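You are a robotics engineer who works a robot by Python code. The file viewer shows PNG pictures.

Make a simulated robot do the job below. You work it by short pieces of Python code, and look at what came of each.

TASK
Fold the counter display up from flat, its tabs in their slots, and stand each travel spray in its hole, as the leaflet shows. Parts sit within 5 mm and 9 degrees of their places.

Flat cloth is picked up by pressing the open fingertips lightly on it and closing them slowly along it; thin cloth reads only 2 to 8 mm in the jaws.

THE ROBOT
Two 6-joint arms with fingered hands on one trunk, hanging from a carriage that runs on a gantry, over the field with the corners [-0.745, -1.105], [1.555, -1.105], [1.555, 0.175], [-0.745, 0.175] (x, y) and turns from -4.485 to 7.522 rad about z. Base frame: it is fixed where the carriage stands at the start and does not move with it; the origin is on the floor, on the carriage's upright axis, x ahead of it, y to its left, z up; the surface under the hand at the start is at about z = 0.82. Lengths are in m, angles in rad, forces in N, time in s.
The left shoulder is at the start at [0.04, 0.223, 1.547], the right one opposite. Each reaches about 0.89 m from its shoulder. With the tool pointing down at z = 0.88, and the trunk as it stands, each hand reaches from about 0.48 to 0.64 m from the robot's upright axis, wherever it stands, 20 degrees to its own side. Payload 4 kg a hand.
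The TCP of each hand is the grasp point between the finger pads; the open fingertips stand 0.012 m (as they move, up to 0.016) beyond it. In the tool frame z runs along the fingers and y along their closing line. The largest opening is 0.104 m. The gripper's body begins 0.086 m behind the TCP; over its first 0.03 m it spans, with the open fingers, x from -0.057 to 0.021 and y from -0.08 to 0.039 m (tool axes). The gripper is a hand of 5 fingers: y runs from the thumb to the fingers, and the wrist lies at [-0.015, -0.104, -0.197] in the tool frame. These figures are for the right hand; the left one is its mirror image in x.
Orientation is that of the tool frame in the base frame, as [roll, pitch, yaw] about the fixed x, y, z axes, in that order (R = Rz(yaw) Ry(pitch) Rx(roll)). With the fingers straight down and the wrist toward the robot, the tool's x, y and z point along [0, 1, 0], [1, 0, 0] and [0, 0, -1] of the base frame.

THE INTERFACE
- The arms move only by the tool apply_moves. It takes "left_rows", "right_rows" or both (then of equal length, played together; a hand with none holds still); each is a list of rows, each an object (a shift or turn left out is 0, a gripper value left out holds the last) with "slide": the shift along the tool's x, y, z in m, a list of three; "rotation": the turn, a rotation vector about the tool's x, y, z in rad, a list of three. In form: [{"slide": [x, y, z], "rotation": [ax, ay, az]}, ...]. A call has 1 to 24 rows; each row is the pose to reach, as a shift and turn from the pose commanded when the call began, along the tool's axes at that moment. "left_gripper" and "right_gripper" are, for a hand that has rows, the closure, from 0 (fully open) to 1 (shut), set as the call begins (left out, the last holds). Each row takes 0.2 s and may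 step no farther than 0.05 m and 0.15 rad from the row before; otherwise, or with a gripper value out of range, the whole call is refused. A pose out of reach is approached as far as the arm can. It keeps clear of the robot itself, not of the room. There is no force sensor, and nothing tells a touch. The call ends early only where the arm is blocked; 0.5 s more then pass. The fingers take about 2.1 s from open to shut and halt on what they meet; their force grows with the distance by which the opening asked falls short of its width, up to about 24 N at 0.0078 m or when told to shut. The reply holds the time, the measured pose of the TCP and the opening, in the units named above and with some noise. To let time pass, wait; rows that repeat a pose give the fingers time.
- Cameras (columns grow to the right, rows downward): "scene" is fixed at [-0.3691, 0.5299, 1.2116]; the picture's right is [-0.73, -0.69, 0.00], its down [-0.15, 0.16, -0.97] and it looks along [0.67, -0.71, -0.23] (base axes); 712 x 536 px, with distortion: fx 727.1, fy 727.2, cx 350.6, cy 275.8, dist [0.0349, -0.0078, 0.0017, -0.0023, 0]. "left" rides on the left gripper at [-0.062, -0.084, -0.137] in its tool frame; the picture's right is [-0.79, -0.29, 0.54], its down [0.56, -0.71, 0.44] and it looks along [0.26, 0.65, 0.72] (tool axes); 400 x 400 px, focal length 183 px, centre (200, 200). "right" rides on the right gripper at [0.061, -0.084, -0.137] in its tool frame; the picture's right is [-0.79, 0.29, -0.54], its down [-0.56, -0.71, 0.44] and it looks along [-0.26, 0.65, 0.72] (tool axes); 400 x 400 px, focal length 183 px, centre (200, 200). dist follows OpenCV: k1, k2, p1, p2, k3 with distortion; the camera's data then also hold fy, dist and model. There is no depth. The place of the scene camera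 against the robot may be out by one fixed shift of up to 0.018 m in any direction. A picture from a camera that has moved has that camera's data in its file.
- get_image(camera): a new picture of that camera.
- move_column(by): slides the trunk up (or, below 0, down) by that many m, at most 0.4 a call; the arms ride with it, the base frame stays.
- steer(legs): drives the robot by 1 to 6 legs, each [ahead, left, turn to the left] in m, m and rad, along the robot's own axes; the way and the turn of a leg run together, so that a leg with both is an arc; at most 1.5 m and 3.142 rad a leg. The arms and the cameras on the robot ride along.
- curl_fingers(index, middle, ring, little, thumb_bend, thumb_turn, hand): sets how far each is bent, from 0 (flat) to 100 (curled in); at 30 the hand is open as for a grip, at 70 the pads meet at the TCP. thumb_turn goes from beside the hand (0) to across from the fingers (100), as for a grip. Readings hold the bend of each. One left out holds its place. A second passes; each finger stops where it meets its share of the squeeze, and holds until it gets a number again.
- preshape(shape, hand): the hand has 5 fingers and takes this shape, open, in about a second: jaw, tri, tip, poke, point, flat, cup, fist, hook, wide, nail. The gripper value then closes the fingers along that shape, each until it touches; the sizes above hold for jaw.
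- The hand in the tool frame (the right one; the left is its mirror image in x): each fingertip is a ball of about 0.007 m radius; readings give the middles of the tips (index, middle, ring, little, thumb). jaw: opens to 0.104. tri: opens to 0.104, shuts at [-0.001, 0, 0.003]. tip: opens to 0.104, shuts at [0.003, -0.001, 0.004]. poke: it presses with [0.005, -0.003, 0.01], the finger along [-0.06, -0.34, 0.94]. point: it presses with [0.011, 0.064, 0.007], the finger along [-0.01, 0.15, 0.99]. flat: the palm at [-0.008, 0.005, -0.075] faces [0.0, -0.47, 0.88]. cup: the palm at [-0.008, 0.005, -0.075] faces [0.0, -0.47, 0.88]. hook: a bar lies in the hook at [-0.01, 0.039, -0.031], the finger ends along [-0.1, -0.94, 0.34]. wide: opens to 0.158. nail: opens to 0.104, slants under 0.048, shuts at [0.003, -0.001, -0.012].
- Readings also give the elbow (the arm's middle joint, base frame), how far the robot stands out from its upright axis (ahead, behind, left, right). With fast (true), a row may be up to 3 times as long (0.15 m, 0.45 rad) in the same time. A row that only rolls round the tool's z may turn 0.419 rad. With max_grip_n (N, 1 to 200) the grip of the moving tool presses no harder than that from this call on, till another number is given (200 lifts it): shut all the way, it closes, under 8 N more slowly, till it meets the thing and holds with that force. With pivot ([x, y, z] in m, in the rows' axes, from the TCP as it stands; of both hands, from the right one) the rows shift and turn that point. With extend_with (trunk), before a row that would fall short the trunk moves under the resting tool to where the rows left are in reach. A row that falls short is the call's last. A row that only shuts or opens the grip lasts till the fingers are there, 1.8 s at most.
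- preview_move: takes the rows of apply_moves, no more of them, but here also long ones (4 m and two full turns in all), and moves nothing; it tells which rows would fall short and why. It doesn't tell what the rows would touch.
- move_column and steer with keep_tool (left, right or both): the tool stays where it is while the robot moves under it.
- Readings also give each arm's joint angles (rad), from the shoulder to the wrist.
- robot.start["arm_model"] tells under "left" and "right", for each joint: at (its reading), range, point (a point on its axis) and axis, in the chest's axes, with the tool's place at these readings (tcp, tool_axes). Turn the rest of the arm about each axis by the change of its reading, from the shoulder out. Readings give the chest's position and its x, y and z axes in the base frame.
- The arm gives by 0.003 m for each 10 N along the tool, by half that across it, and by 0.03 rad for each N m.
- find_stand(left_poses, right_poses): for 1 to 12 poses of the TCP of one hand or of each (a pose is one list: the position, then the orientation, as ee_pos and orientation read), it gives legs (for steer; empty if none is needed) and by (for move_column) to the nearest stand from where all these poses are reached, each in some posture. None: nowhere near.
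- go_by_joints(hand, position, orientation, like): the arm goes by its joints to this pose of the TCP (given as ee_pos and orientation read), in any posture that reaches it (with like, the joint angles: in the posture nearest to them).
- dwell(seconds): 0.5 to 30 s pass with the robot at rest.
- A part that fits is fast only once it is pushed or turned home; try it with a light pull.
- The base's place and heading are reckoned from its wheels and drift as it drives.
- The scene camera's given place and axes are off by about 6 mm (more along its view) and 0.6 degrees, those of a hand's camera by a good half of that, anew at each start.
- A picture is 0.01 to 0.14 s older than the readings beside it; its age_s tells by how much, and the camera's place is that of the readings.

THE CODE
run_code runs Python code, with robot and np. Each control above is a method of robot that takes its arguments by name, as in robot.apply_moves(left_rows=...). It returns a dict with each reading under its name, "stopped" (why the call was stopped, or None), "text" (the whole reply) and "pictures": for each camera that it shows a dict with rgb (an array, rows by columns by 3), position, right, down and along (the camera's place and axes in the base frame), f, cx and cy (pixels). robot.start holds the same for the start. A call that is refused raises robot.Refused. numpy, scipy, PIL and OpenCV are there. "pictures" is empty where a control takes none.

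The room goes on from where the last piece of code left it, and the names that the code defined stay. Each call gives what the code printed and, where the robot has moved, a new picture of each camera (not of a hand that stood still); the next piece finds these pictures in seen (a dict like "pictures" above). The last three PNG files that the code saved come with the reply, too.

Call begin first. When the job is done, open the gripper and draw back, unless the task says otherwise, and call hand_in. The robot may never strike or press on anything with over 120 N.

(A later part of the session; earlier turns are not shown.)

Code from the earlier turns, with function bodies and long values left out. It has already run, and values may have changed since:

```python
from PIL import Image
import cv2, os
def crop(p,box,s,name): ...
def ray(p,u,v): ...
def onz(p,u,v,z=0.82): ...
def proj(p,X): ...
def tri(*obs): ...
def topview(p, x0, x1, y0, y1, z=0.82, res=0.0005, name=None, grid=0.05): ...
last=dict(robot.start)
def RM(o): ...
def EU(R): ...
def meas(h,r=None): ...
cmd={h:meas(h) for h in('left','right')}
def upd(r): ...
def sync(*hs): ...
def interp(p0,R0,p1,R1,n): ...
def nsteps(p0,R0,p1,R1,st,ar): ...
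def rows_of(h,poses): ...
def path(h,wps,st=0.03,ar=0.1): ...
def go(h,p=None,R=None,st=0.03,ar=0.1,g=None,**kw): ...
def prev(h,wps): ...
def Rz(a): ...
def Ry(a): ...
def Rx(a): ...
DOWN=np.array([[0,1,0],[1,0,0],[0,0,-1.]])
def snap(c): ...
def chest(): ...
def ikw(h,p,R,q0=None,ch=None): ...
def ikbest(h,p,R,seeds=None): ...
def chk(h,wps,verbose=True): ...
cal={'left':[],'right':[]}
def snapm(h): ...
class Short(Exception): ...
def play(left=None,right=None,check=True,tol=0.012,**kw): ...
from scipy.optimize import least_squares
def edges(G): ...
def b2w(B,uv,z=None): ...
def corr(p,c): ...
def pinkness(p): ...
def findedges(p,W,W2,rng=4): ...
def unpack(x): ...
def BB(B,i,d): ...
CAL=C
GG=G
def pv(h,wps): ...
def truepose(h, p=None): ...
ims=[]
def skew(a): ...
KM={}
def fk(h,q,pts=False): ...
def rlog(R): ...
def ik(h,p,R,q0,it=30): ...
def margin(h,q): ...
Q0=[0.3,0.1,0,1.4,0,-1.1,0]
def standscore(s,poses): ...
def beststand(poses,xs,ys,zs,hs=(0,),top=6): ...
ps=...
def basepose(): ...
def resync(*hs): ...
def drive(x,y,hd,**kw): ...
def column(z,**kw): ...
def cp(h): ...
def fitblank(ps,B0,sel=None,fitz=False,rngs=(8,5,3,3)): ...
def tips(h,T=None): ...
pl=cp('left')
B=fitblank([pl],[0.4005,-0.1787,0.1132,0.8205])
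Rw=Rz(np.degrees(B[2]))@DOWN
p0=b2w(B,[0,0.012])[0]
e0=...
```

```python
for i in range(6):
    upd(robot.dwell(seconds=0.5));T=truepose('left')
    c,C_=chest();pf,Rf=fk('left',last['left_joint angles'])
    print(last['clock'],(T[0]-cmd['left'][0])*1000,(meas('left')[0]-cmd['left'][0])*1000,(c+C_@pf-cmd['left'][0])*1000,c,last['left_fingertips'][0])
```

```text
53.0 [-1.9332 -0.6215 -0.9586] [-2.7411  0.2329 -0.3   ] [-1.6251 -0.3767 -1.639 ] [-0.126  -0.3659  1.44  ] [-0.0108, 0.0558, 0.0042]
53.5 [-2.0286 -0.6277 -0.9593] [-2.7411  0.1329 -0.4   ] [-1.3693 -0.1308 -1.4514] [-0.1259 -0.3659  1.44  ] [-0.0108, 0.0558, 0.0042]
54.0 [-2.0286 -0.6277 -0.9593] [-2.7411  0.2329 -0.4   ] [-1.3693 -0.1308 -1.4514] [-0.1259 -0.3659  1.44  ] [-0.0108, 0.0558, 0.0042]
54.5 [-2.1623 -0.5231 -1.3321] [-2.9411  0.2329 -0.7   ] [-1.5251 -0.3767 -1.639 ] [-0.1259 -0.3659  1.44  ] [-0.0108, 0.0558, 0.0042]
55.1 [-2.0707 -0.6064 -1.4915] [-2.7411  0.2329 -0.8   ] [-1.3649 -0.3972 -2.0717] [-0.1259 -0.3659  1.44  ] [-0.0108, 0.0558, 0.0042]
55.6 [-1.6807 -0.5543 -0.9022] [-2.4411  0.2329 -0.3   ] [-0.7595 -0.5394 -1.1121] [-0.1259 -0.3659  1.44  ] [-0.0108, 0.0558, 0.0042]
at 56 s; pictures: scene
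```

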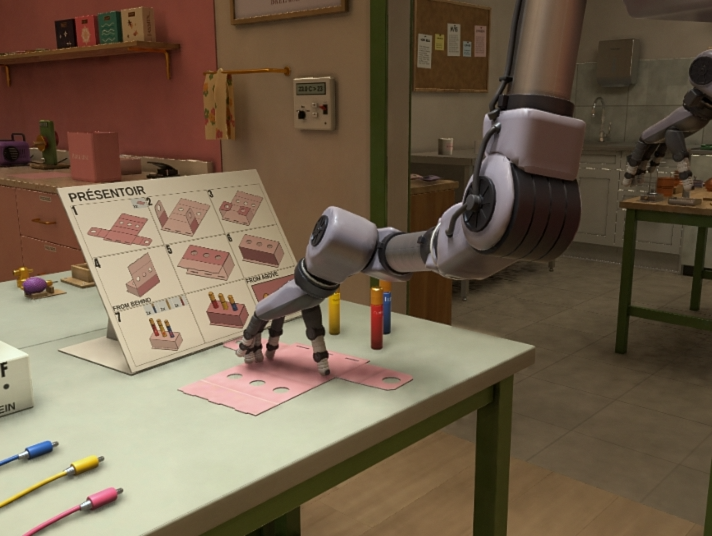

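```python
Rw2=Rw@Rx(-0.6)
for z in(0.833,0.832,0.831,0.830,0.829):
    go('left',[p0[0],p0[1],z],Rw)
    T=truepose('left');e=T[0]-cmd['left'][0]
    print(z,e*1000,rlog(cmd['left'][1].T@T[1])*1000,tips('left',T)[:,2],last['left_bend'],last['left_fingertips'][1],last['left_fingertips'][4])
```

```text
0.833 [-0.5464  0.1296 -0.0034] [-4.0566 -2.4043 -0.3303] [0.829  0.8302 0.832  0.8498 0.8303] [31.0, 30.0, 30.0, 31.0, 30.0, 98.0] [0.0097, 0.0583, 0.003] [-0.0005, -0.0592, 0.0025]
0.832 [-0.3505 -0.7065  0.7123] [-7.3723 -1.8687  0.4393] [0.8289 0.8284 0.8319 0.8497 0.8298] [31.0, 31.0, 30.0, 31.0, 30.0, 98.0] [0.0103, 0.0587, 0.0047] [-0.0005, -0.0592, 0.0025]
0.831 [ 0.2874 -0.0536  0.846 ] [-10.7841  -2.8389   1.304 ] [0.8283 0.8278 0.8312 0.849  0.8287] [31.0, 31.0, 30.0, 31.0, 30.0, 98.0] [0.0103, 0.0587, 0.0047] [-0.0005, -0.0592, 0.0025]
0.83 [0.3742 0.0791 1.671 ] [-12.0823  -2.6245   1.5107] [0.8282 0.8277 0.8311 0.8489 0.8285] [31.0, 31.0, 30.0, 31.0, 30.0, 98.0] [0.0103, 0.0587, 0.0047] [-0.0005, -0.0592, 0.0025]
left off by [-0.0002 -0.0015  0.0053] 0.012
0.829 [-1.0091  0.0125  3.2012] [-13.042   -1.8359   0.0778] [0.8287 0.8288 0.8317 0.8506 0.8289] [31.0, 30.0, 30.0, 31.0, 30.0, 98.0] [0.0102, 0.0589, 0.0042] [-0.0005, -0.0592, 0.0025]
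at 58 s; pictures: scene
```

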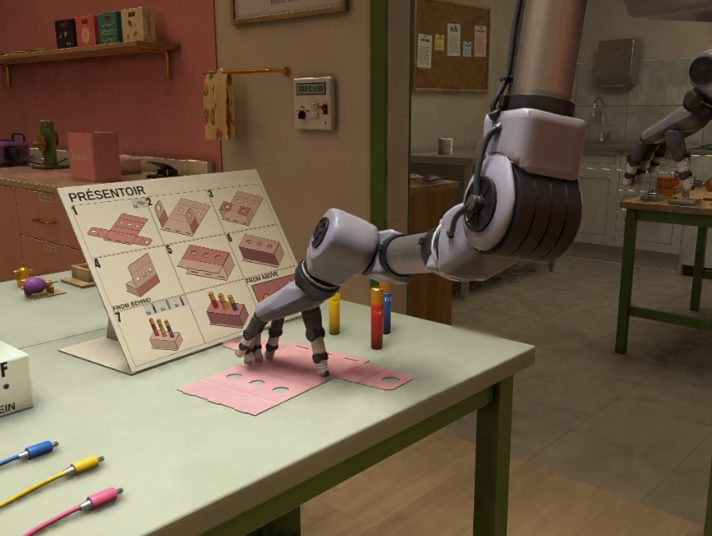

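```python
go('left',[p0[0],p0[1],0.8305],Rw@Rx(-0.4))
go('left',[p0[0]-0.035,p0[1]+0.025,0.8305],st=0.006)
T=truepose('left');print((T[0]-cmd['left'][0])*1000,tips('left',T))
pl=cp('left');B1=fitblank([pl],B+[-0.035,0.025,0,0])
```

```text
left off by [-0.0003 -0.0012  0.0039] 0.009
[-0.3316 -0.998   2.0124] [[ 0.4205 -0.1492  0.8293]
 [ 0.4205 -0.1283  0.8293]
 [ 0.4199 -0.1068  0.8323]
 [ 0.411  -0.0855  0.8512]
 [ 0.3038 -0.1507  0.8303]]
fit [ 0.3821 -0.1661  0.111   0.8205] deg 6.36 [65] rms 0.64
at 61 s; pictures: scene, left
```

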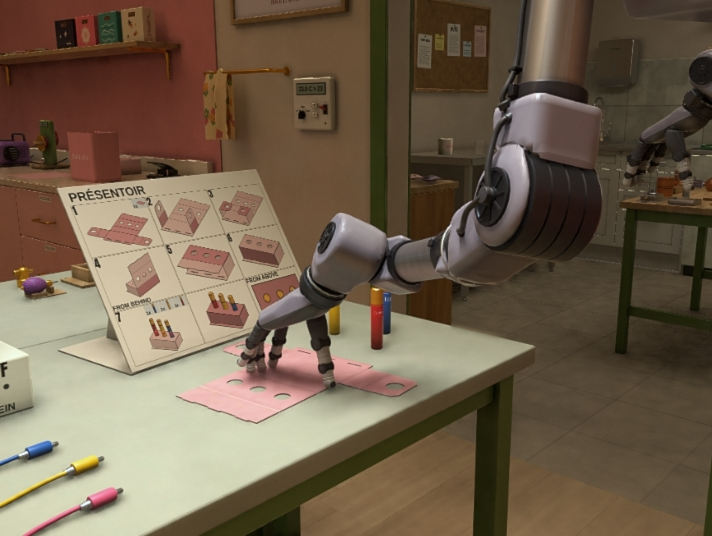

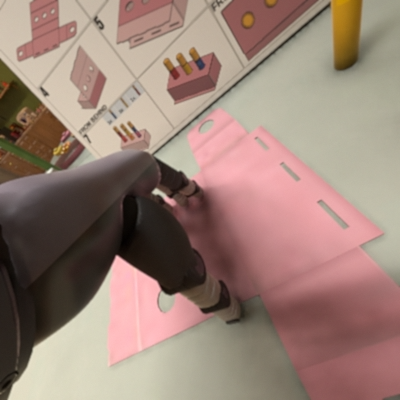

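```python
go('left',cmd['left'][0]+[0,0,0.05])
upd(robot.preshape(shape='tip',hand='left'))
play(left=[cmd['left']],left_gripper=0.17)
print(last['left_fingertips'],last['left_grip_width'])
pl=cp('left');B=fitblank([pl],B1)
def handfor(h,B,uv,yawoff,z):
    p=b2w(B,uv,z)[0];return p,Rz(np.degrees(B[2])+yawoff)@DOWN
Bs=[B,np.array([0.33,-0.10,B[2],B[3]]),np.array([0.32,-0.07,-0.7,B[3]]),np.array([0.335,-0.05,-np.pi/2,B[3]])]
ps={'left':[handfor('left',b,[0,0.0853],6,0.83) for b in Bs]}
bx,by,bh=basepose()
o=beststand(ps,[bx],[by],[1.3,1.35,1.4,1.44],(np.degrees(bh),))
o=beststand(ps,[-0.15,-0.1],[-0.37,-0.3,-0.25],[1.35,1.4,1.44],(np.degrees(bh),))
```

```text
[[-0.0102, 0.0479, 0.0057], [0.01, -0.0045, -0.0471], [0.0263, -0.0074, -0.0558], [0.0422, -0.0099, -0.0617], [0.0001, -0.0508, 0.003]] 0.0867
fit [ 0.3814 -0.1648  0.1122  0.8205] deg 6.43 [72] rms 0.55
[  0.253  -0.126  -0.366   1.44  -24.022]
[  0.215  -0.126  -0.366   1.4   -24.022]
[  0.1    -0.126  -0.366   1.35  -24.022]
[ -1.023  -0.126  -0.366   1.3   -24.022]
[  0.358  -0.15   -0.3     1.4   -24.022]
[  0.348  -0.15   -0.3     1.44  -24.022]
[  0.34   -0.15   -0.3     1.35  -24.022]
[  0.299  -0.15   -0.25    1.35  -24.022]
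[  0.293  -0.1    -0.3     1.44  -24.022]
[  0.292  -0.1    -0.3     1.4   -24.022]
at 64 s; pictures: scene, left
```

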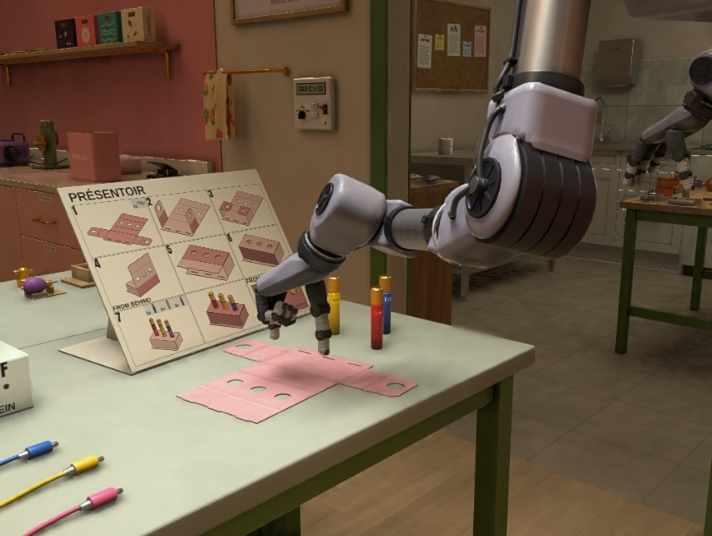

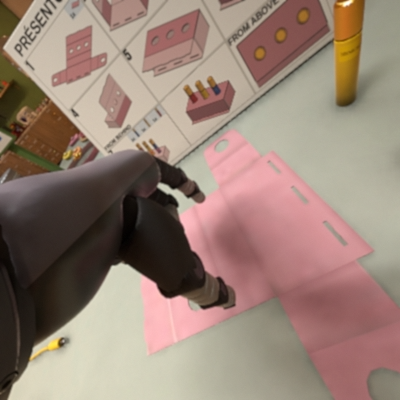

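```python
play(left=[cmd['left']],left_gripper=0.21)
ft=np.array(last['left_fingertips']);print(ft[[0,4]])
def lineframe(a,b):
    # tool-frame rotation whose y runs from tip a to tip b, z near the tool's z
    y=(b-a)/np.linalg.norm(b-a);z=np.array([0,0,1.])-y*y[2];z/=np.linalg.norm(z)
    return np.array([np.cross(y,z),y,z]).T,(a+b)/2
F,mid=lineframe(ft[4],ft[0])
def holepose(B,z):
    R=Rz(np.degrees(B[2]))@DOWN@F.T
    return b2w(B,[0,0.0853],z)[0]-R@mid,R
go('left',*holepose(B,0.86))
go('left',*holepose(B,0.835),st=0.01)
go('left',*holepose(B,0.8275),st=0.003)
T=truepose('left');print((T[0]-cmd['left'][0])*1000,tips('left',T)[[0,4]])
pa=cp('left')
Bt=np.array([0.34,-0.11,B[2],B[3]])
play(left=path('left',[holepose(Bt,0.8275)],0.008,0.03))
T=truepose('left');print((T[0]-cmd['left'][0])*1000,tips('left',T)[[0,4]])
pl=cp('left');B1=fitblank([pl],Bt)
Image.fromarray(np.hstack([pa['rgb'],pl['rgb']])).resize((1600,800)).save('a.png')
```

```text
[[-0.0103  0.0452  0.0047]
 [ 0.0006 -0.0458  0.0043]]
[ 0.2491 -2.2213  0.0318] [[ 0.4194 -0.0769  0.8284]
 [ 0.3227 -0.0893  0.8301]]
[ 0.405  -0.6031  1.0257] [[ 0.3782 -0.0204  0.8295]
 [ 0.2826 -0.0312  0.8299]]
fit [ 0.3411 -0.1188  0.0569  0.8205] deg 3.26 [63] rms 0.61
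at 70 s; pictures: scene, left, a.png
```

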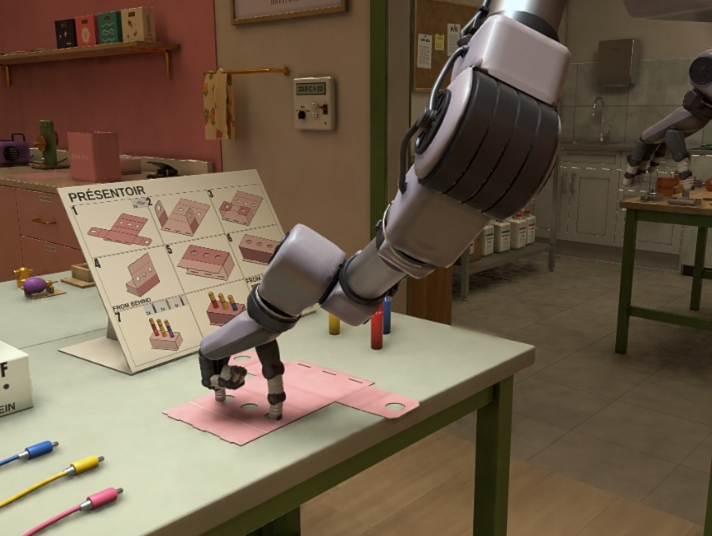

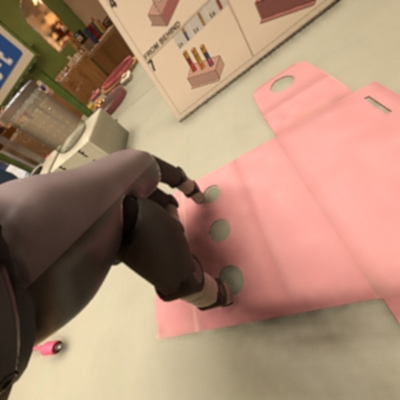

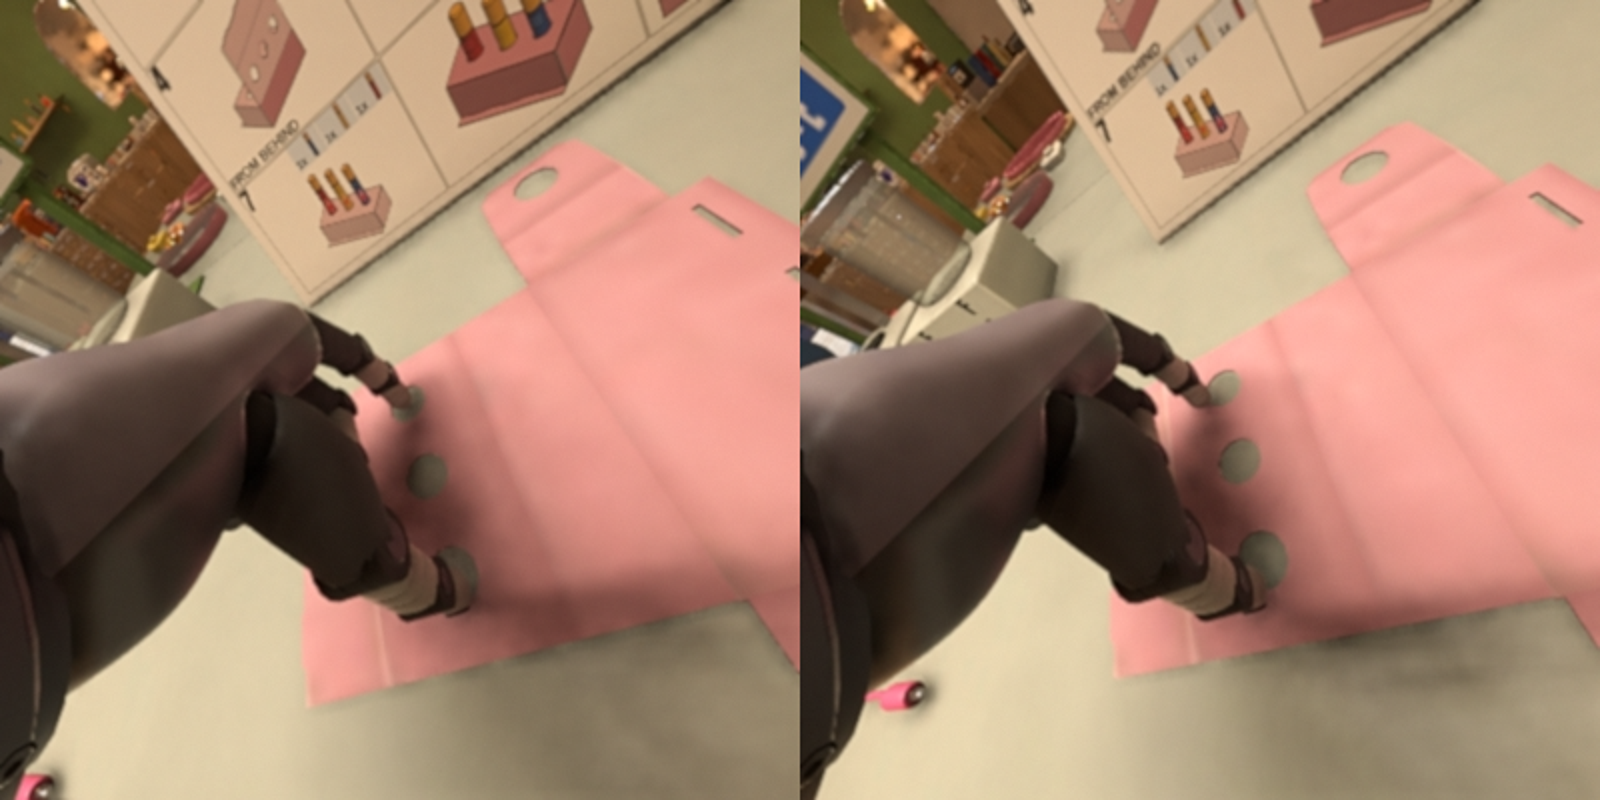

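```python
Bs=[np.array([0.335,-0.05,0.05,B[3]])]+[np.array([0.335,-0.045,a,B[3]]) for a in np.linspace(0,-np.radians(98),8)]
play(left=path('left',[holepose(b,0.827) for b in Bs[:5]],0.008,0.06))
T=truepose('left');print((T[0]-cmd['left'][0])*1000,tips('left',T)[[0,4]])
pl=cp('left');B1=fitblank([pl],Bs[4]+[0,0,0.1,0],rngs=(12,8,5,3,3));print(Bs[4])
```

```text
[0.7048 0.802  1.8989] [[ 0.4253 -0.0099  0.8281]
 [ 0.3567  0.0511  0.8302]]
fit [ 0.3244 -0.0825 -0.2835  0.8205] deg -16.24 [81] rms 0.84
[ 0.335  -0.045  -0.733   0.8205]
at 75 s; pictures: scene, left
```

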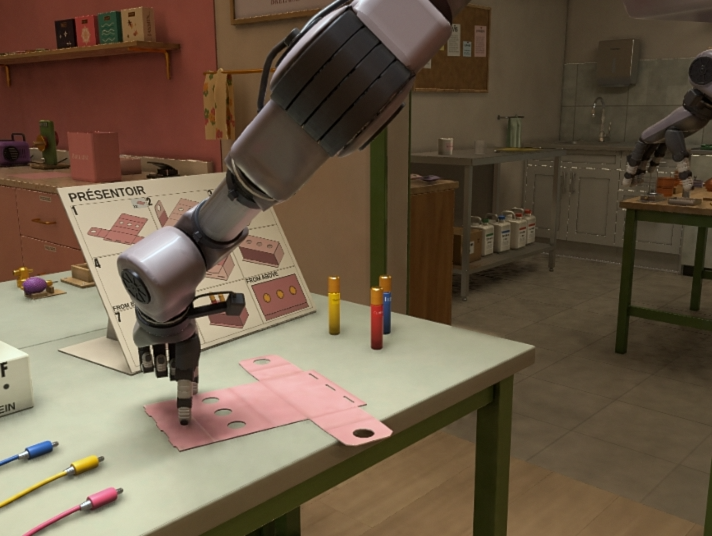

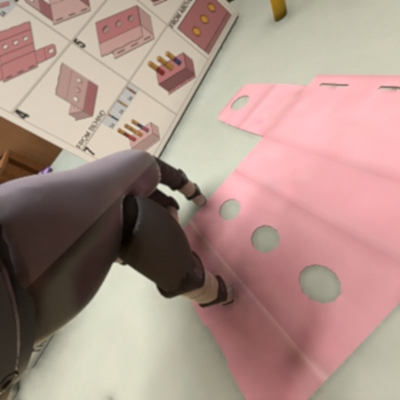

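```python
go('left',cmd['left'][0]+[0,0,0.06])
upd(robot.preshape(shape='wide',hand='left'))
play(left=[cmd['left']],left_gripper=0)
print(last['left_fingertips'],last['left_grip_width'],last['left_bend'])
go('left',*handfor('left',B1,[0,-0.02],0,0.88))
pl=cp('left');B=fitblank([pl],B1)
s_=snap('scene');u=proj(s_,cmd['left'][0])[0].astype(int)
crop(s_,(u[0]-110,u[1]-110,u[0]+110,u[1]+70),5,'a.png')
```

```text
[[-0.0132, 0.0857, -0.017], [0.01, 0.0855, -0.0159], [0.0333, 0.0863, -0.0204], [0.0605, 0.0762, -0.0373], [0.0006, -0.085, -0.0143]] 0.1575 [11.0, 14.0, 10.0, 0.0, 0.0, 96.0]
fit [ 0.3229 -0.0824 -0.2778  0.8205] deg -15.92 [71] rms 0.62
at 79 s; pictures: scene, left, a.png
```

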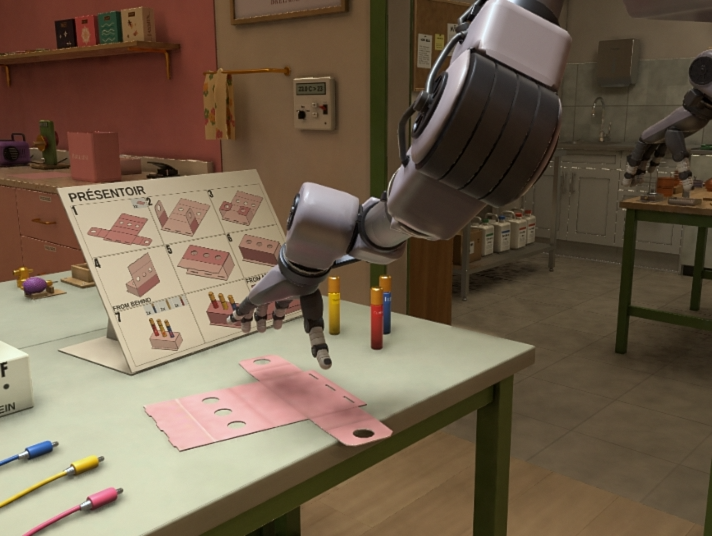

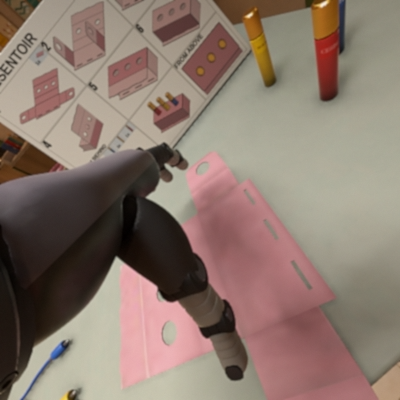

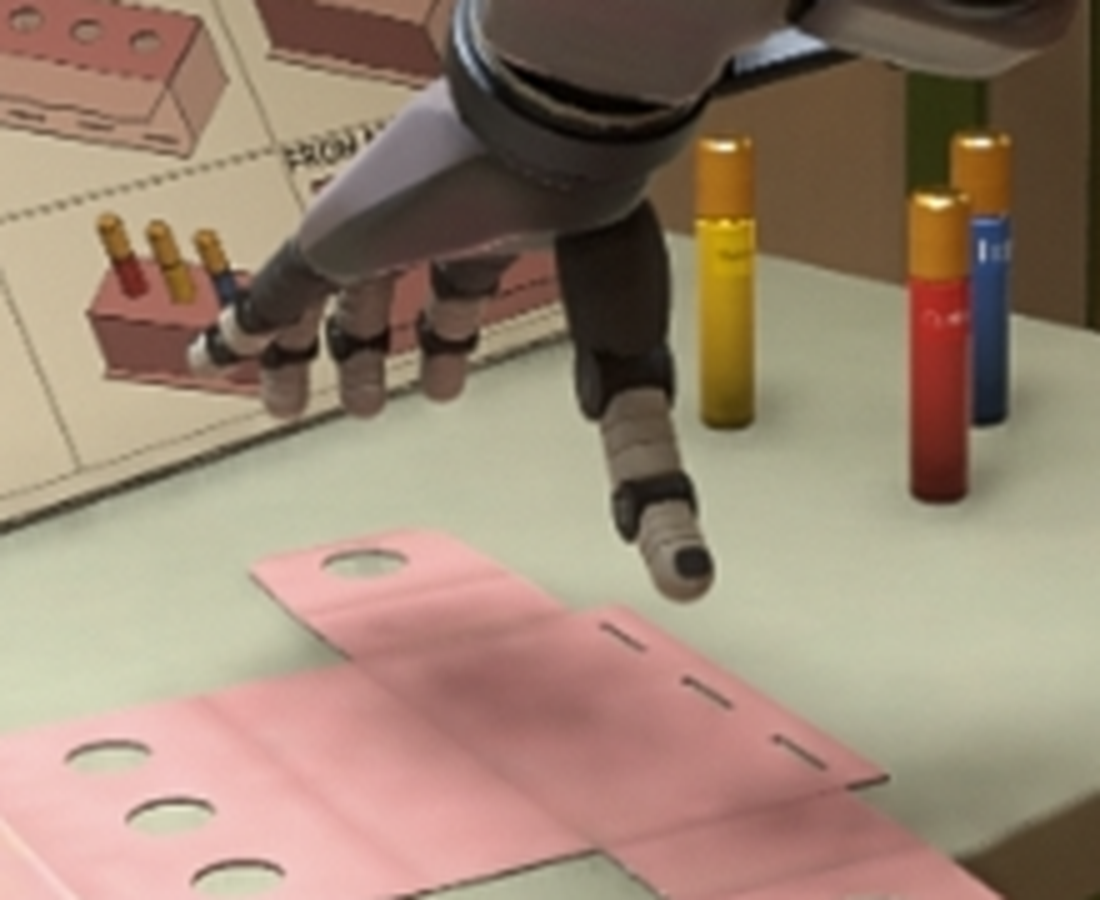

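```python
ft=np.array(last['left_fingertips'])
def widepose(B,z):
    R=Rz(np.degrees(B[2]))@DOWN@Rx(0.6)
    return b2w(B,[0,-0.035],z)[0]-R@np.array([0,0,-0.0152]),R
go('left',*widepose(B,0.84))
for z in(0.832,0.829,0.827):
    go('left',*widepose(B,z),st=0.004)
    T=truepose('left');print((T[0]-cmd['left'][0])*1000,tips('left',T)[:,2],last['left_bend'])
Bt=np.array([0.33,-0.065,B[2]-0.35,B[3]])
play(left=path('left',[widepose(Bt,0.827)],0.008,0.04))
T=truepose('left');print((T[0]-cmd['left'][0])*1000,tips('left',T)[:,2],last['left_bend'])
pl=cp('left');B1=fitblank([pl],Bt,rngs=(12,8,5,3,3));print(Bt)
```

```text
[-0.9315 -0.9888 -2.0202] [0.831  0.8299 0.8344 0.8512 0.8298] [11.0, 14.0, 10.0, 0.0, 0.0, 96.0]
[-1.3489 -0.1241 -0.034 ] [0.83   0.8289 0.8333 0.8502 0.8294] [11.0, 14.0, 10.0, 0.0, 0.0, 96.0]
[-1.8991 -1.0702  0.6709] [0.8289 0.8288 0.8322 0.849  0.8289] [11.0, 13.0, 10.0, 0.0, 0.0, 96.0]
[-0.4566 -0.645   1.7002] [0.8301 0.8294 0.8336 0.8504 0.8291] [11.0, 14.0, 10.0, 0.0, 0.0, 96.0]
fit [ 0.331  -0.0654 -0.5826  0.8205] deg -33.38 [53] rms 1.15
[ 0.33   -0.065  -0.6278  0.8205]
at 84 s; pictures: scene, left
```

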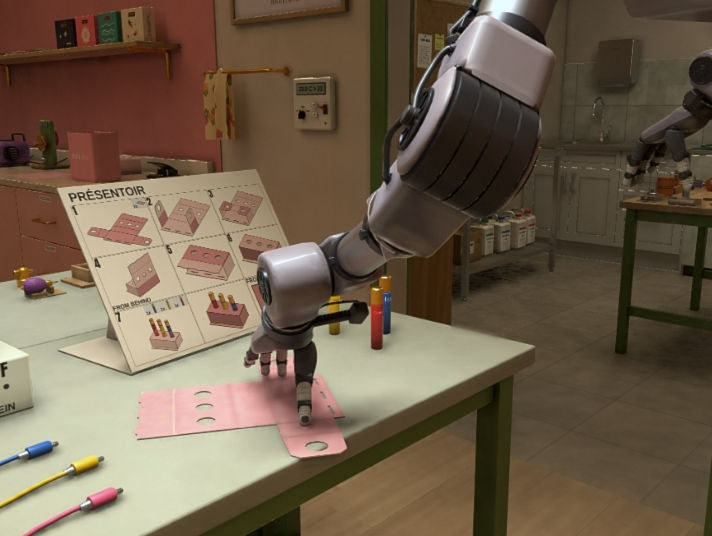

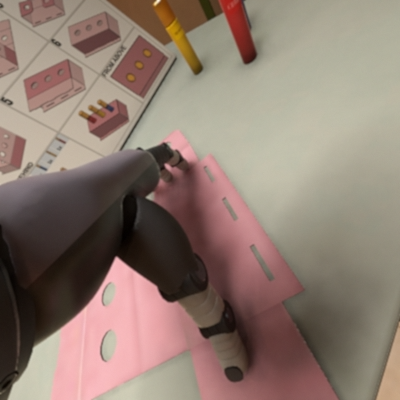

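```python
Bs=[np.array([0.335,-0.055,a,B[3]]) for a in np.linspace(Bt[2],-np.radians(95),6)]
play(left=path('left',[widepose(b,0.8265) for b in Bs],0.008,0.05))
go('left',cmd['left'][0]+[0,0,0.01],st=0.005)
go('left',[0.36,0.06,0.93],Rz(-70)@DOWN)
pl=cp('left');B=fitblank([pl],Bs[-1]+[0,0,0.07,0],rngs=(12,8,5,3,3));print(Bs[-1])
```

```text
fit [ 0.3389 -0.0558 -1.4706  0.8205] deg -84.26 [123] rms 0.23
[ 0.335  -0.055  -1.6581  0.8205]
at 93 s; pictures: scene, left
```

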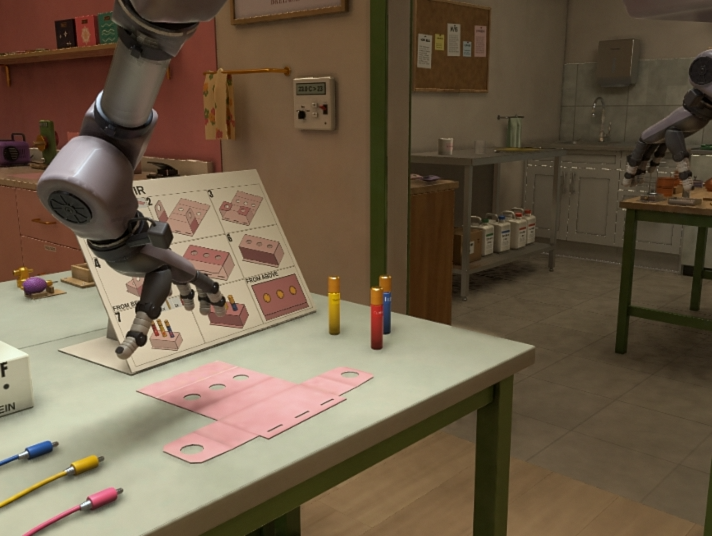

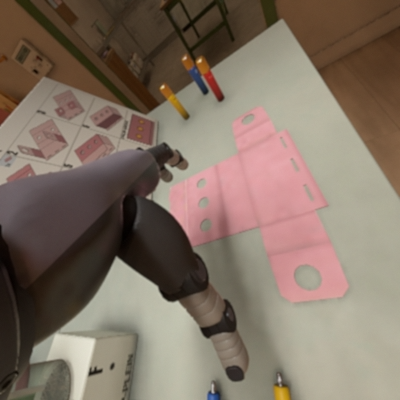

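```python
go('left',[0.30,-0.02,1.02],Rz(-100)@DOWN)
upd(robot.preshape(shape='point',hand='left'));print(last['left_bend'],last['left_fingertips'])
ims=[]
def shot(h,w=110):
    s_=snap('scene');u=proj(s_,cmd[h][0]+[0,0,0.05])[0].astype(int)
    return np.array(Image.fromarray(s_['rgb']).crop((u[0]-w,u[1]-w,u[0]+w,u[1]+w)).resize((660,660),Image.LANCZOS))
ims.append(shot('left'))
FP={}
for b in(0,10,20,30,40,50,60,70,80,90):
    upd(robot.curl_fingers(hand='left',index=b,middle=b));FP[b]=np.array(last['left_fingertips']);print(b,last['left_bend'],FP[b][:2].ravel())
    if b in(0,50): ims.append(shot('left'))
Image.fromarray(np.hstack(ims)).save('a.png')
```

```text
Traceback (most recent call last):
  File "code26", line 2, in <module>
    go('left',[0.30,-0.02,1.02],Rz(-100)@DOWN)
    ~~^^^^^^^^^^^^^^^^^^^^^^^^^^^^^^^^^^^^^^^^
  File "code3", line 50, in go
    return play(**{h:path(h,[(p,R)],st,ar)},**kw)
  File "code9", line 13, in play
    if 'fall short' in t: raise Short(t)
                          ^^^^^^^^^^^^^^
Short: left hand would fall short: row 3, 4, 5, 6 (row 3: joint 4 at its end (1 is at the shoulder); short by 0.02 m and 0.087 rad; the last pose is in reach with the trunk moved by 0.1 m; with extend_with the robot looks for a place from which the rows are in reach)
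left fingertips at the last pose, as now bent (base frame): [[0.27, -0.101, 1.036], [0.293, -0.106, 1.035], [0.317, -0.11, 1.039], [0.344, -0.105, 1.057], [0.312, 0.064, 1.034]]
at 93 s; pictures: scene
```

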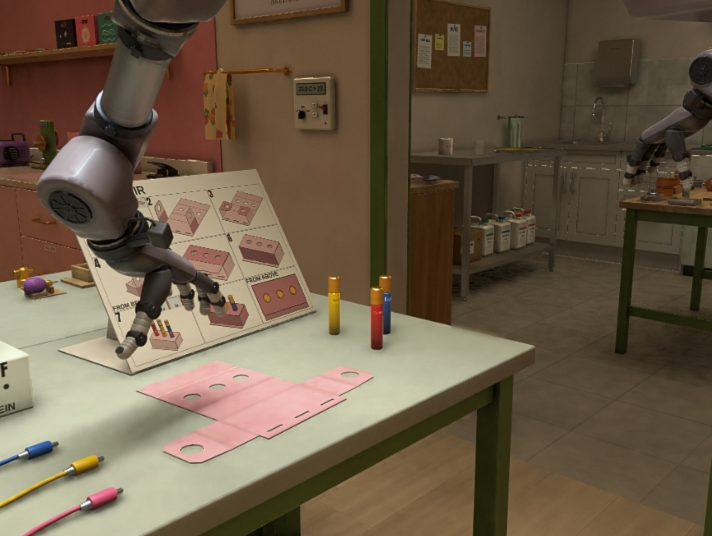

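```python
ZT=0.8203
def setW(B):
    global WO,WRm,BC
    BC=np.array(B);WO=np.array([B[0],B[1],ZT]);WRm=Rz(np.degrees(B[2])+90)
def Wp(X,Y=None,Z=None):
    v=np.array(X if Y is None else [X,Y,Z],float);return WO+v@WRm.T
def toW(p): return (np.array(p)-WO)@WRm
def WR(yaw=0,pitch=0,roll=0):
    # pitch>0: fingers swing forward; roll about the work X axis, applied last
    return WRm@Rx(roll)@Rz(yaw)@Ry(-pitch)@DOWN
def mir(h,v): return np.array(v,float)*([1,1,1] if h=='right' else [-1,1,1])
def at(h,tp,X,R): return Wp(X)-R@mir(h,tp),R
setW(B)
IF=[0.012,0.104,-0.028]
ps={'right':[at('right',[0,0,0],[-0.058,-0.1475,0.05],WR(10)),at('right',[0,0,0],[-0.058,-0.1475,0],WR(10)),at('right',[0,0,0],[-0.058,-0.11,0.06],WR(10,0,30)),at('right',[0,0,0],[-0.058,-0.06,0.07],WR(10,0,45))],
    'left':[at('left',IF,[-0.035,-0.04,0.008],WR(-70,-20)),at('left',IF,[-0.035,-0.09,0.008],WR(-70,-20))]}
hd=np.degrees(B[2])+90
def bestW(ps,Xs,Ys,zs,hs=(0,),top=5):
    out=[]
    for X in Xs:
        for Y in Ys:
            p=Wp(X,Y,0)
            for z in zs:
                for h in hs:
                    hd=np.degrees(BC[2])+90+h
                    out.append((standscore((p[0],p[1],z,hd),ps),X,Y,h,p[0],p[1],z,hd))
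    out.sort(reverse=True)
    for o in out[:top]: print(np.round(o,3))
    return out
o=bestW(ps,[-0.6,-0.55,-0.5,-0.45],[-0.1,-0.05,0,0.05],[1.35,1.4,1.45],(-10,0,10),8)
```

```text
[ -0.101  -0.6     0.05  -10.     -0.263  -0.066   1.45   -4.258]
[-0.127 -0.6    0.     0.    -0.258 -0.116  1.4    5.742]
[ -0.133  -0.6     0.05  -10.     -0.263  -0.066   1.4    -4.258]
[-0.149 -0.6   -0.05  10.    -0.253 -0.166  1.4   15.742]
[-0.16  -0.6   -0.1   10.    -0.248 -0.215  1.4   15.742]
[-0.16  -0.6   -0.05   0.    -0.253 -0.166  1.45   5.742]
[-0.164 -0.6    0.05   0.    -0.263 -0.066  1.4    5.742]
[ -0.167  -0.6     0.05  -10.     -0.263  -0.066   1.35   -4.258]
at 93 s; pictures: none, as the robot has not moved
```

```python
def showq(ps,X,Y,z,h=0):
    p=Wp(X,Y,0);c=np.array([p[0],p[1],z]);C_=Rz(np.degrees(BC[2])+90+h)
    for hh,l in ps.items():
        q=Q0
        for pp,R in l:
            q,e=ik(hh,C_.T@(pp-c),C_.T@R,q);print(hh,q.round(2),'%.3f'%e,'m %.2f'%margin(hh,q))
showq(ps,-0.55,-0.03,1.42)
print(KM['right']['rg'].T,KM['left']['rg'].T)
```

```text
right [ 0.04 -0.36  0.    1.55 -0.24 -0.95 -0.2 ] 0.000 m -0.19
right [ 0.05 -0.31  0.    1.37 -0.22 -0.79 -0.16] 0.000 m -0.14
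right [ 0.03 -0.18  0.    1.6   0.45 -0.99 -0.18] 0.000 m -0.01
right [ 0.03 -0.18  0.    1.54  0.73 -0.94 -0.2 ] 0.000 m -0.01
left [ 0.36 -0.31  0.    1.13 -0.02 -1.37 -1.13] 0.000 m -0.14
left [ 0.39 -0.4   0.    1.04 -0.11 -1.31 -1.07] 0.000 m -0.21
[[-1.1519 -0.4014  0.      0.0349 -2.8623 -2.0071 -3.002 ]
 [ 2.9671  2.5656  0.      2.5133  2.8623  2.0071  3.002 ]] [[-1.1519 -0.4014  0.      0.0349 -2.8623 -2.0071 -3.002 ]
 [ 2.9671  2.5656  0.      2.5133  2.8623  2.0071  3.002 ]]
at 93 s; pictures: none, as the robot has not moved
```

```python
o=bestW(ps,[-0.85,-0.8,-0.75,-0.7,-0.65],[-0.1,-0.05,0,0.05],[1.15,1.2,1.25,1.3,1.35],(-10,0,10),10)
showq(ps,o[0][1],o[0][2],o[0][6],o[0][3])
```

```text
[ -0.017  -0.7     0.05  -10.     -0.363  -0.076   1.3    -4.258]
[ -0.03   -0.7     0.05  -10.     -0.363  -0.076   1.25   -4.258]
[ -0.036  -0.7     0.05  -10.     -0.363  -0.076   1.2    -4.258]
[ -0.04   -0.75    0.05  -10.     -0.412  -0.081   1.15   -4.258]
[ -0.048  -0.7     0.05  -10.     -0.363  -0.076   1.15   -4.258]
[-0.07  -0.7    0.     0.    -0.358 -0.126  1.25   5.742]
[-0.08  -0.65   0.     0.    -0.308 -0.121  1.35   5.742]
[ -0.084  -0.7     0.    -10.     -0.358  -0.126   1.35   -4.258]
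[ -0.084  -0.65    0.05  -10.     -0.313  -0.071   1.35   -4.258]
[-0.088 -0.7    0.     0.    -0.358 -0.126  1.2    5.742]
right [ 0.63 -0.3   0.    1.1  -0.1  -1.11 -0.23] 0.000 m -0.02
right [ 0.63 -0.28  0.    0.94 -0.09 -0.95 -0.23] 0.000 m 0.00
right [ 0.63 -0.17  0.    1.12  0.51 -1.15 -0.18] 0.000 m 0.12
right [ 0.62 -0.17  0.    1.08  0.75 -1.1  -0.16] 0.000 m 0.11
left [ 0.84 -0.21  0.    0.74  0.09 -1.41 -0.91] 0.000 m 0.09
left [ 0.94 -0.28  0.    0.52  0.06 -1.28 -0.85] 0.000 m 0.02
at 93 s; pictures: none, as the robot has not moved
```

```python
def planeview(p,O,ex,ey,xr,yr,res=0.00025):
    # picture rows run along -ex, columns along -ey
    xs=np.arange(xr[1],xr[0],-res);ys=np.arange(yr[1],yr[0],-res)
    X,Y=np.meshgrid(xs,ys,indexing='ij')
    pts=np.array(O)+X.reshape(-1,1)*ex+Y.reshape(-1,1)*ey
    D=pts-p['position'];c=np.stack([D@p['right'],D@p['down'],D@p['along']],1)
    x=c[:,0]/c[:,2];y=c[:,1]/c[:,2]
    if 'dist' in p:
        k1,k2,p1,p2,k3=p['dist'];r2=x*x+y*y;f=1+k1*r2+k2*r2*r2
        x,y=x*f+2*p1*x*y+p2*(r2+2*x*x),y*f+p1*(r2+2*y*y)+2*p2*x*y
    u=(p['cx']+p['f']*x-.5);v=(p['cy']+p['f']*y-.5);u[c[:,2]<0]=-10
    return cv2.remap(p['rgb'],u.reshape(X.shape).astype(np.float32),v.reshape(X.shape).astype(np.float32),cv2.INTER_CUBIC)
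def gridon(im,xr,yr,res,g=0.02):
    im=im.copy()
    for gx in np.arange(np.ceil(xr[0]/g-1e-9)*g,xr[1],g):
        r=int(round((xr[1]-gx)/res));cv2.putText(im,'%d'%round(gx*1000),(2,r+4),0,0.4,(0,0,255),1)
        for gy in np.arange(np.ceil(yr[0]/g-1e-9)*g,yr[1],g):
            cv2.drawMarker(im,(int(round((yr[1]-gy)/res)),r),(0,0,255),cv2.MARKER_CROSS,5,1)
    for gy in np.arange(np.ceil(yr[0]/g-1e-9)*g,yr[1],g):
        cv2.putText(im,'%d'%round(gy*1000),(int(round((yr[1]-gy)/res))-12,12),0,0.4,(0,0,255),1)
    return im
def wview(p,Z=0.0005,xr=(-0.1,0.18),yr=(-0.18,0.18),res=0.00025,name=None,g=0.02):
    im=gridon(planeview(p,Wp(0,0,Z),WRm[:,0],WRm[:,1],xr,yr,res),xr,yr,res,g)
    if name: Image.fromarray(im).save(name)
    return im
Bnow=BC.copy()
setW([0.4005,-0.1787,0.1132,0.8205])
ims=[planeview(corr(cal['right'][i],CAL['right']),Wp(0,0,0.0003),WRm[:,0],WRm[:,1],(-0.1,0.18),(-0.18,0.18)).astype(float) for i in(0,1,3)]
ims=[i*(np.array([215,150,160])/i[850:950,600:800].mean((0,1))) for i in ims]
m=np.median(ims,0);m=np.clip((m-100)*1.8,0,255).astype(np.uint8)
Image.fromarray(gridon(m,(-0.1,0.18),(-0.18,0.18),0.00025)).save('a.png')
setW(Bnow)
```

```text
at 93 s; pictures: a.png
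```

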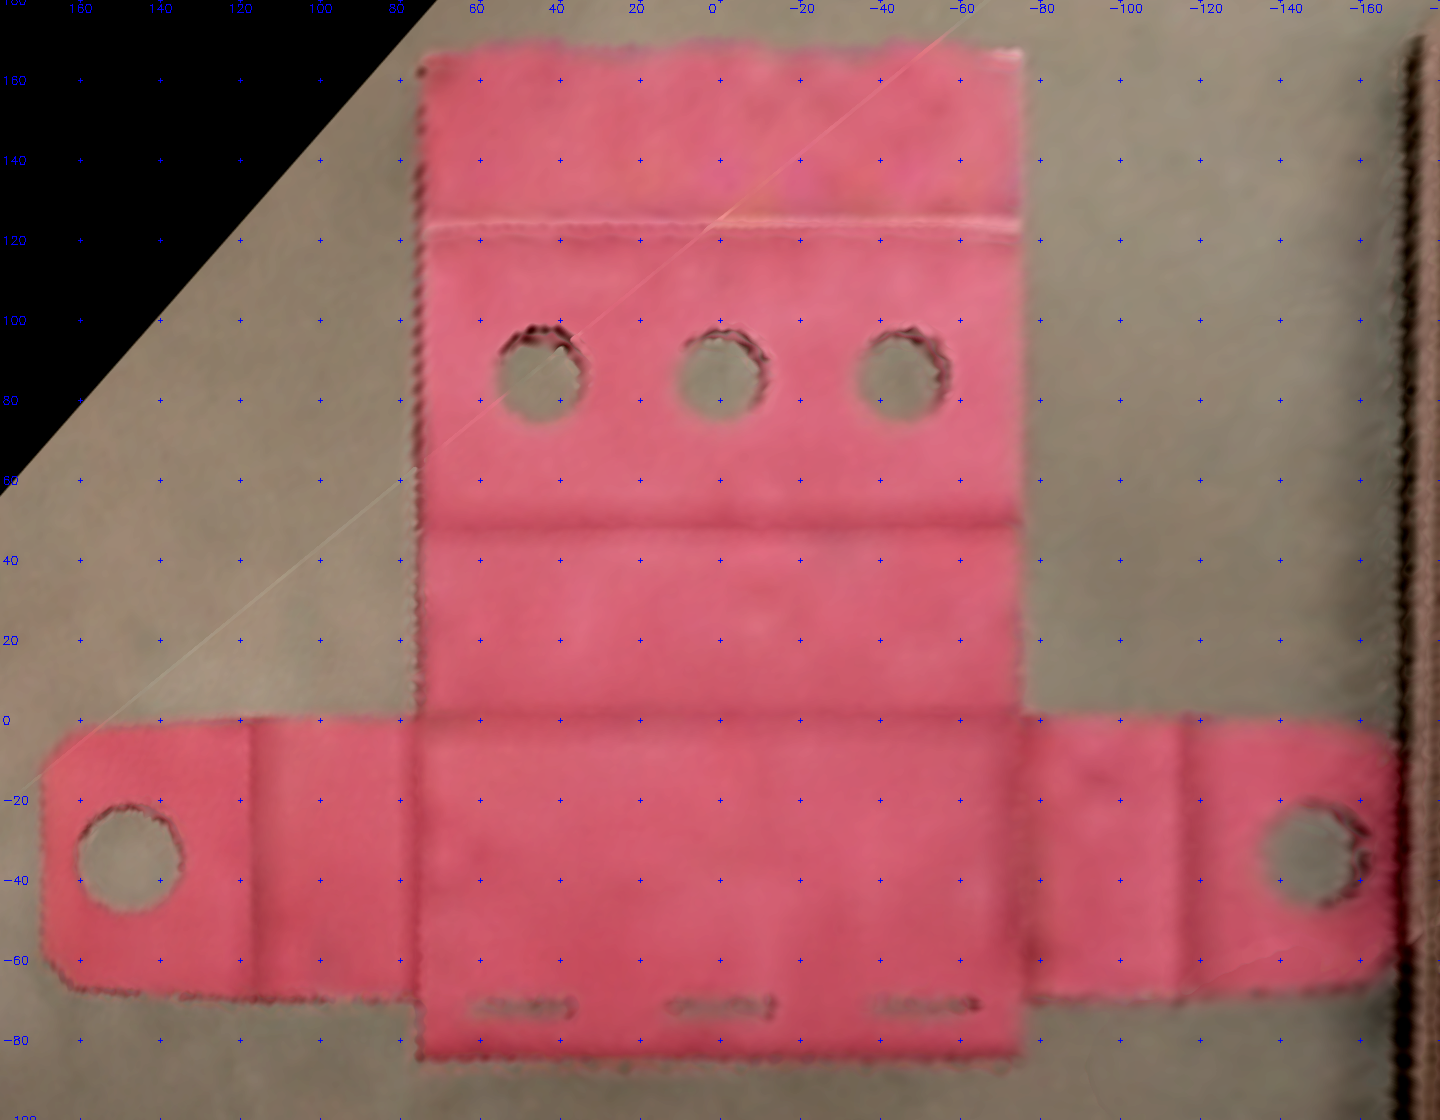

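```python
upd(robot.preshape(shape='nail',hand='left'))
play(left=[cmd['left']],left_gripper=0.78);print(last['left_grip_width'],last['left_fingertips'])
Rn=WR(-90)
go('left',*at('left',[0.004,0,0],[-0.0345,0.165,0.04],Rn))
pl=cp('left');B=fitblank([pl],BC);setW(B);Rn=WR(-90)
def rep(h,f=(0,4)):
    T=truepose(h);print(h,'err',((T[0]-cmd[h][0])@WRm*1000).round(1),'rot',(rlog(cmd[h][1].T@T[1])*1000).round(0),'tipsW',(toW(tips(h,T))[list(f)]*1000).round(1).tolist(),last[h+'_bend'],last[h+'_grip_width'])
for z in(0.008,0.002,0.0,-0.002,-0.003,-0.004):
    go('left',*at('left',[0.004,0,0],[-0.0345,0.165,z],Rn),st=0.008);rep('left')
def zoom(p,X,w=40,s=600):
    u=proj(p,X)[0].astype(int)
    return np.array(Image.fromarray(p['rgb']).crop((u[0]-w,u[1]-w,u[0]+w,u[1]+w)).resize((s,s),Image.LANCZOS))
SC=np.zeros(6)
def sc(): return corr(snap('scene'),SC)
Image.fromarray(np.hstack([zoom(sc(),Wp(-0.035,0.165,0.01),50),zoom(cp('left'),Wp(-0.035,0.165,0.01),60)])).save('a.png')
```

```text
0.0229 [[-0.0069, 0.0173, -0.0126], [0.01, -0.0041, -0.0476], [0.0266, -0.0072, -0.0557], [0.042, -0.0103, -0.0621], [-0.0004, -0.0196, -0.0137]]
fit [ 0.3394 -0.057  -1.4751  0.8205] deg -84.52 [58] rms 0.42
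left err [-3.1  0.6  0.5] rot [-1. -0.  0.] tipsW [[-41.9, 147.3, 20.6], [-34.5, 184.6, 20.9]] [72.0, 93.0, 95.0, 96.0, 50.0, 100.0] 0.0237
left err [-3.1  0.8 -0.2] rot [ 1. -1. -1.] tipsW [[-41.9, 147.4, 13.8], [-34.6, 184.7, 14.2]] [72.0, 93.0, 95.0, 96.0, 50.0, 100.0] 0.0237
left err [-2.4  1.1 -0.4] rot [-2.  1. -2.] tipsW [[-41.2, 147.7, 11.7], [-33.9, 185.0, 12.0]] [72.0, 93.0, 95.0, 96.0, 50.0, 100.0] 0.0237
left err [-2.3  0.   0.5] rot [-2. -0. -4.] tipsW [[-41.0, 146.6, 10.7], [-33.8, 184.0, 10.9]] [72.0, 93.0, 95.0, 96.0, 50.0, 100.0] 0.0237
left err [-2.5  0.7 -0.7] rot [ 1.  1. -1.] tipsW [[-41.3, 147.3, 8.4], [-34.0, 184.6, 8.7]] [72.0, 93.0, 95.0, 96.0, 50.0, 100.0] 0.0237
left err [-3.5  1.  -0.1] rot [-1.  0. -1.] tipsW [[-42.3, 147.6, 8.0], [-34.9, 184.9, 8.2]] [72.0, 93.0, 95.0, 96.0, 50.0, 100.0] 0.0237
at 102 s; pictures: scene, left, a.png
```

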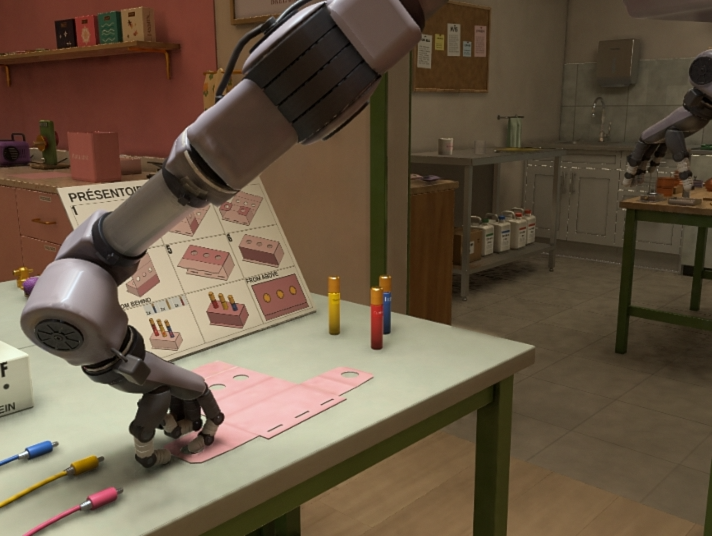

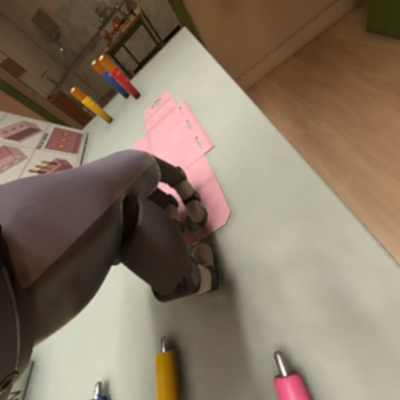

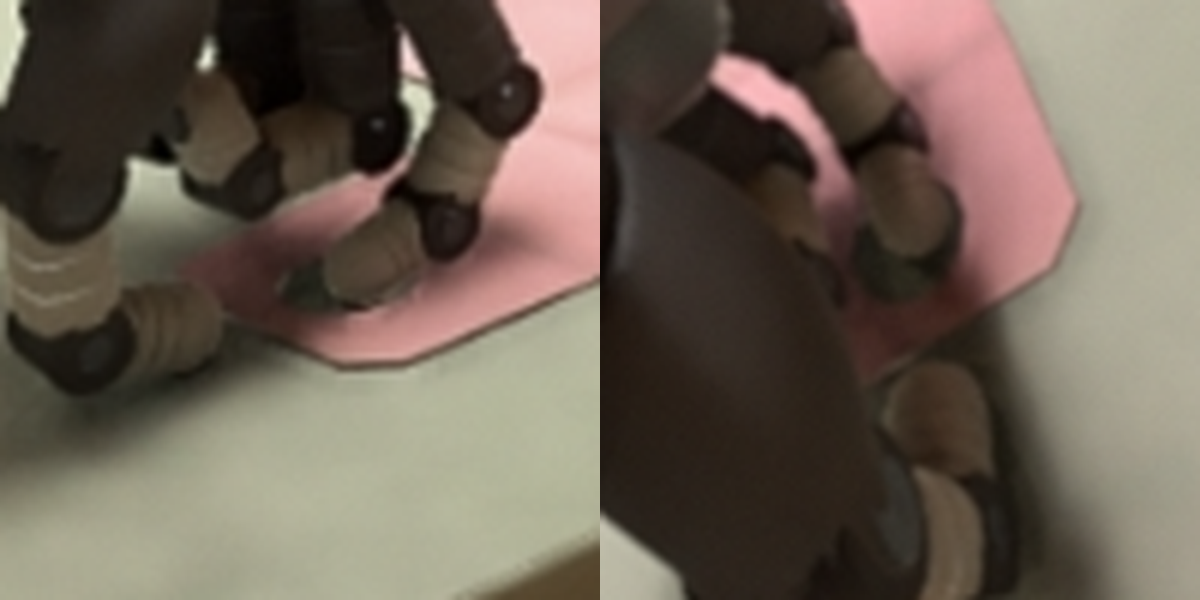

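```python
go('left',*at('left',[0.004,0,0],[-0.0275,0.1655,-0.001],Rn),st=0.008);rep('left')
for z in(-0.004,-0.005,-0.006):
    go('left',*at('left',[0.004,0,0],[-0.0275,0.1655,z],Rn),st=0.008);rep('left')
def look(X,w=(45,55),cams=('scene','left')):
    return np.hstack([zoom(sc() if c=='scene' else cp(c),Wp(X),w[0] if c=='scene' else w[1],500) for c in cams])
i1=look([-0.035,0.165,0.01])
play(left=[cmd['left']]*2,left_gripper=1.0,max_grip_n=5);rep('left')
i2=look([-0.035,0.165,0.01])
Image.fromarray(np.vstack([i1,i2])).save('a.png')
```

```text
left err [-2.9  1.9 -0.3] rot [ 0. -0. -2.] tipsW [[-34.7, 148.9, 10.8], [-27.4, 186.3, 11.1]] [72.0, 93.0, 95.0, 96.0, 50.0, 100.0] 0.0237
left err [-4.4  0.7 -0.4] rot [-0. -1. -2.] tipsW [[-36.2, 147.7, 7.7], [-28.8, 185.1, 8.0]] [72.0, 93.0, 95.0, 96.0, 50.0, 100.0] 0.0237
left err [-2.2  1.1  0.4] rot [-0. -0. -1.] tipsW [[-34.0, 148.2, 7.5], [-26.6, 185.5, 7.8]] [72.0, 93.0, 95.0, 96.0, 50.0, 100.0] 0.0239
left err [-1.9  0.4  0.4] rot [-0.  0. -2.] tipsW [[-33.5, 149.0, 5.5], [-26.4, 184.8, 6.8]] [72.0, 93.0, 95.0, 96.0, 50.0, 100.0] 0.0241
left err [-1.4  0.2  0.5] rot [-0.  0. -2.] tipsW [[-32.2, 158.7, 6.6], [-25.2, 179.3, 7.2]] [75.0, 93.0, 95.0, 96.0, 50.0, 100.0] 0.0088
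at 105 s; pictures: scene, left, a.png
```

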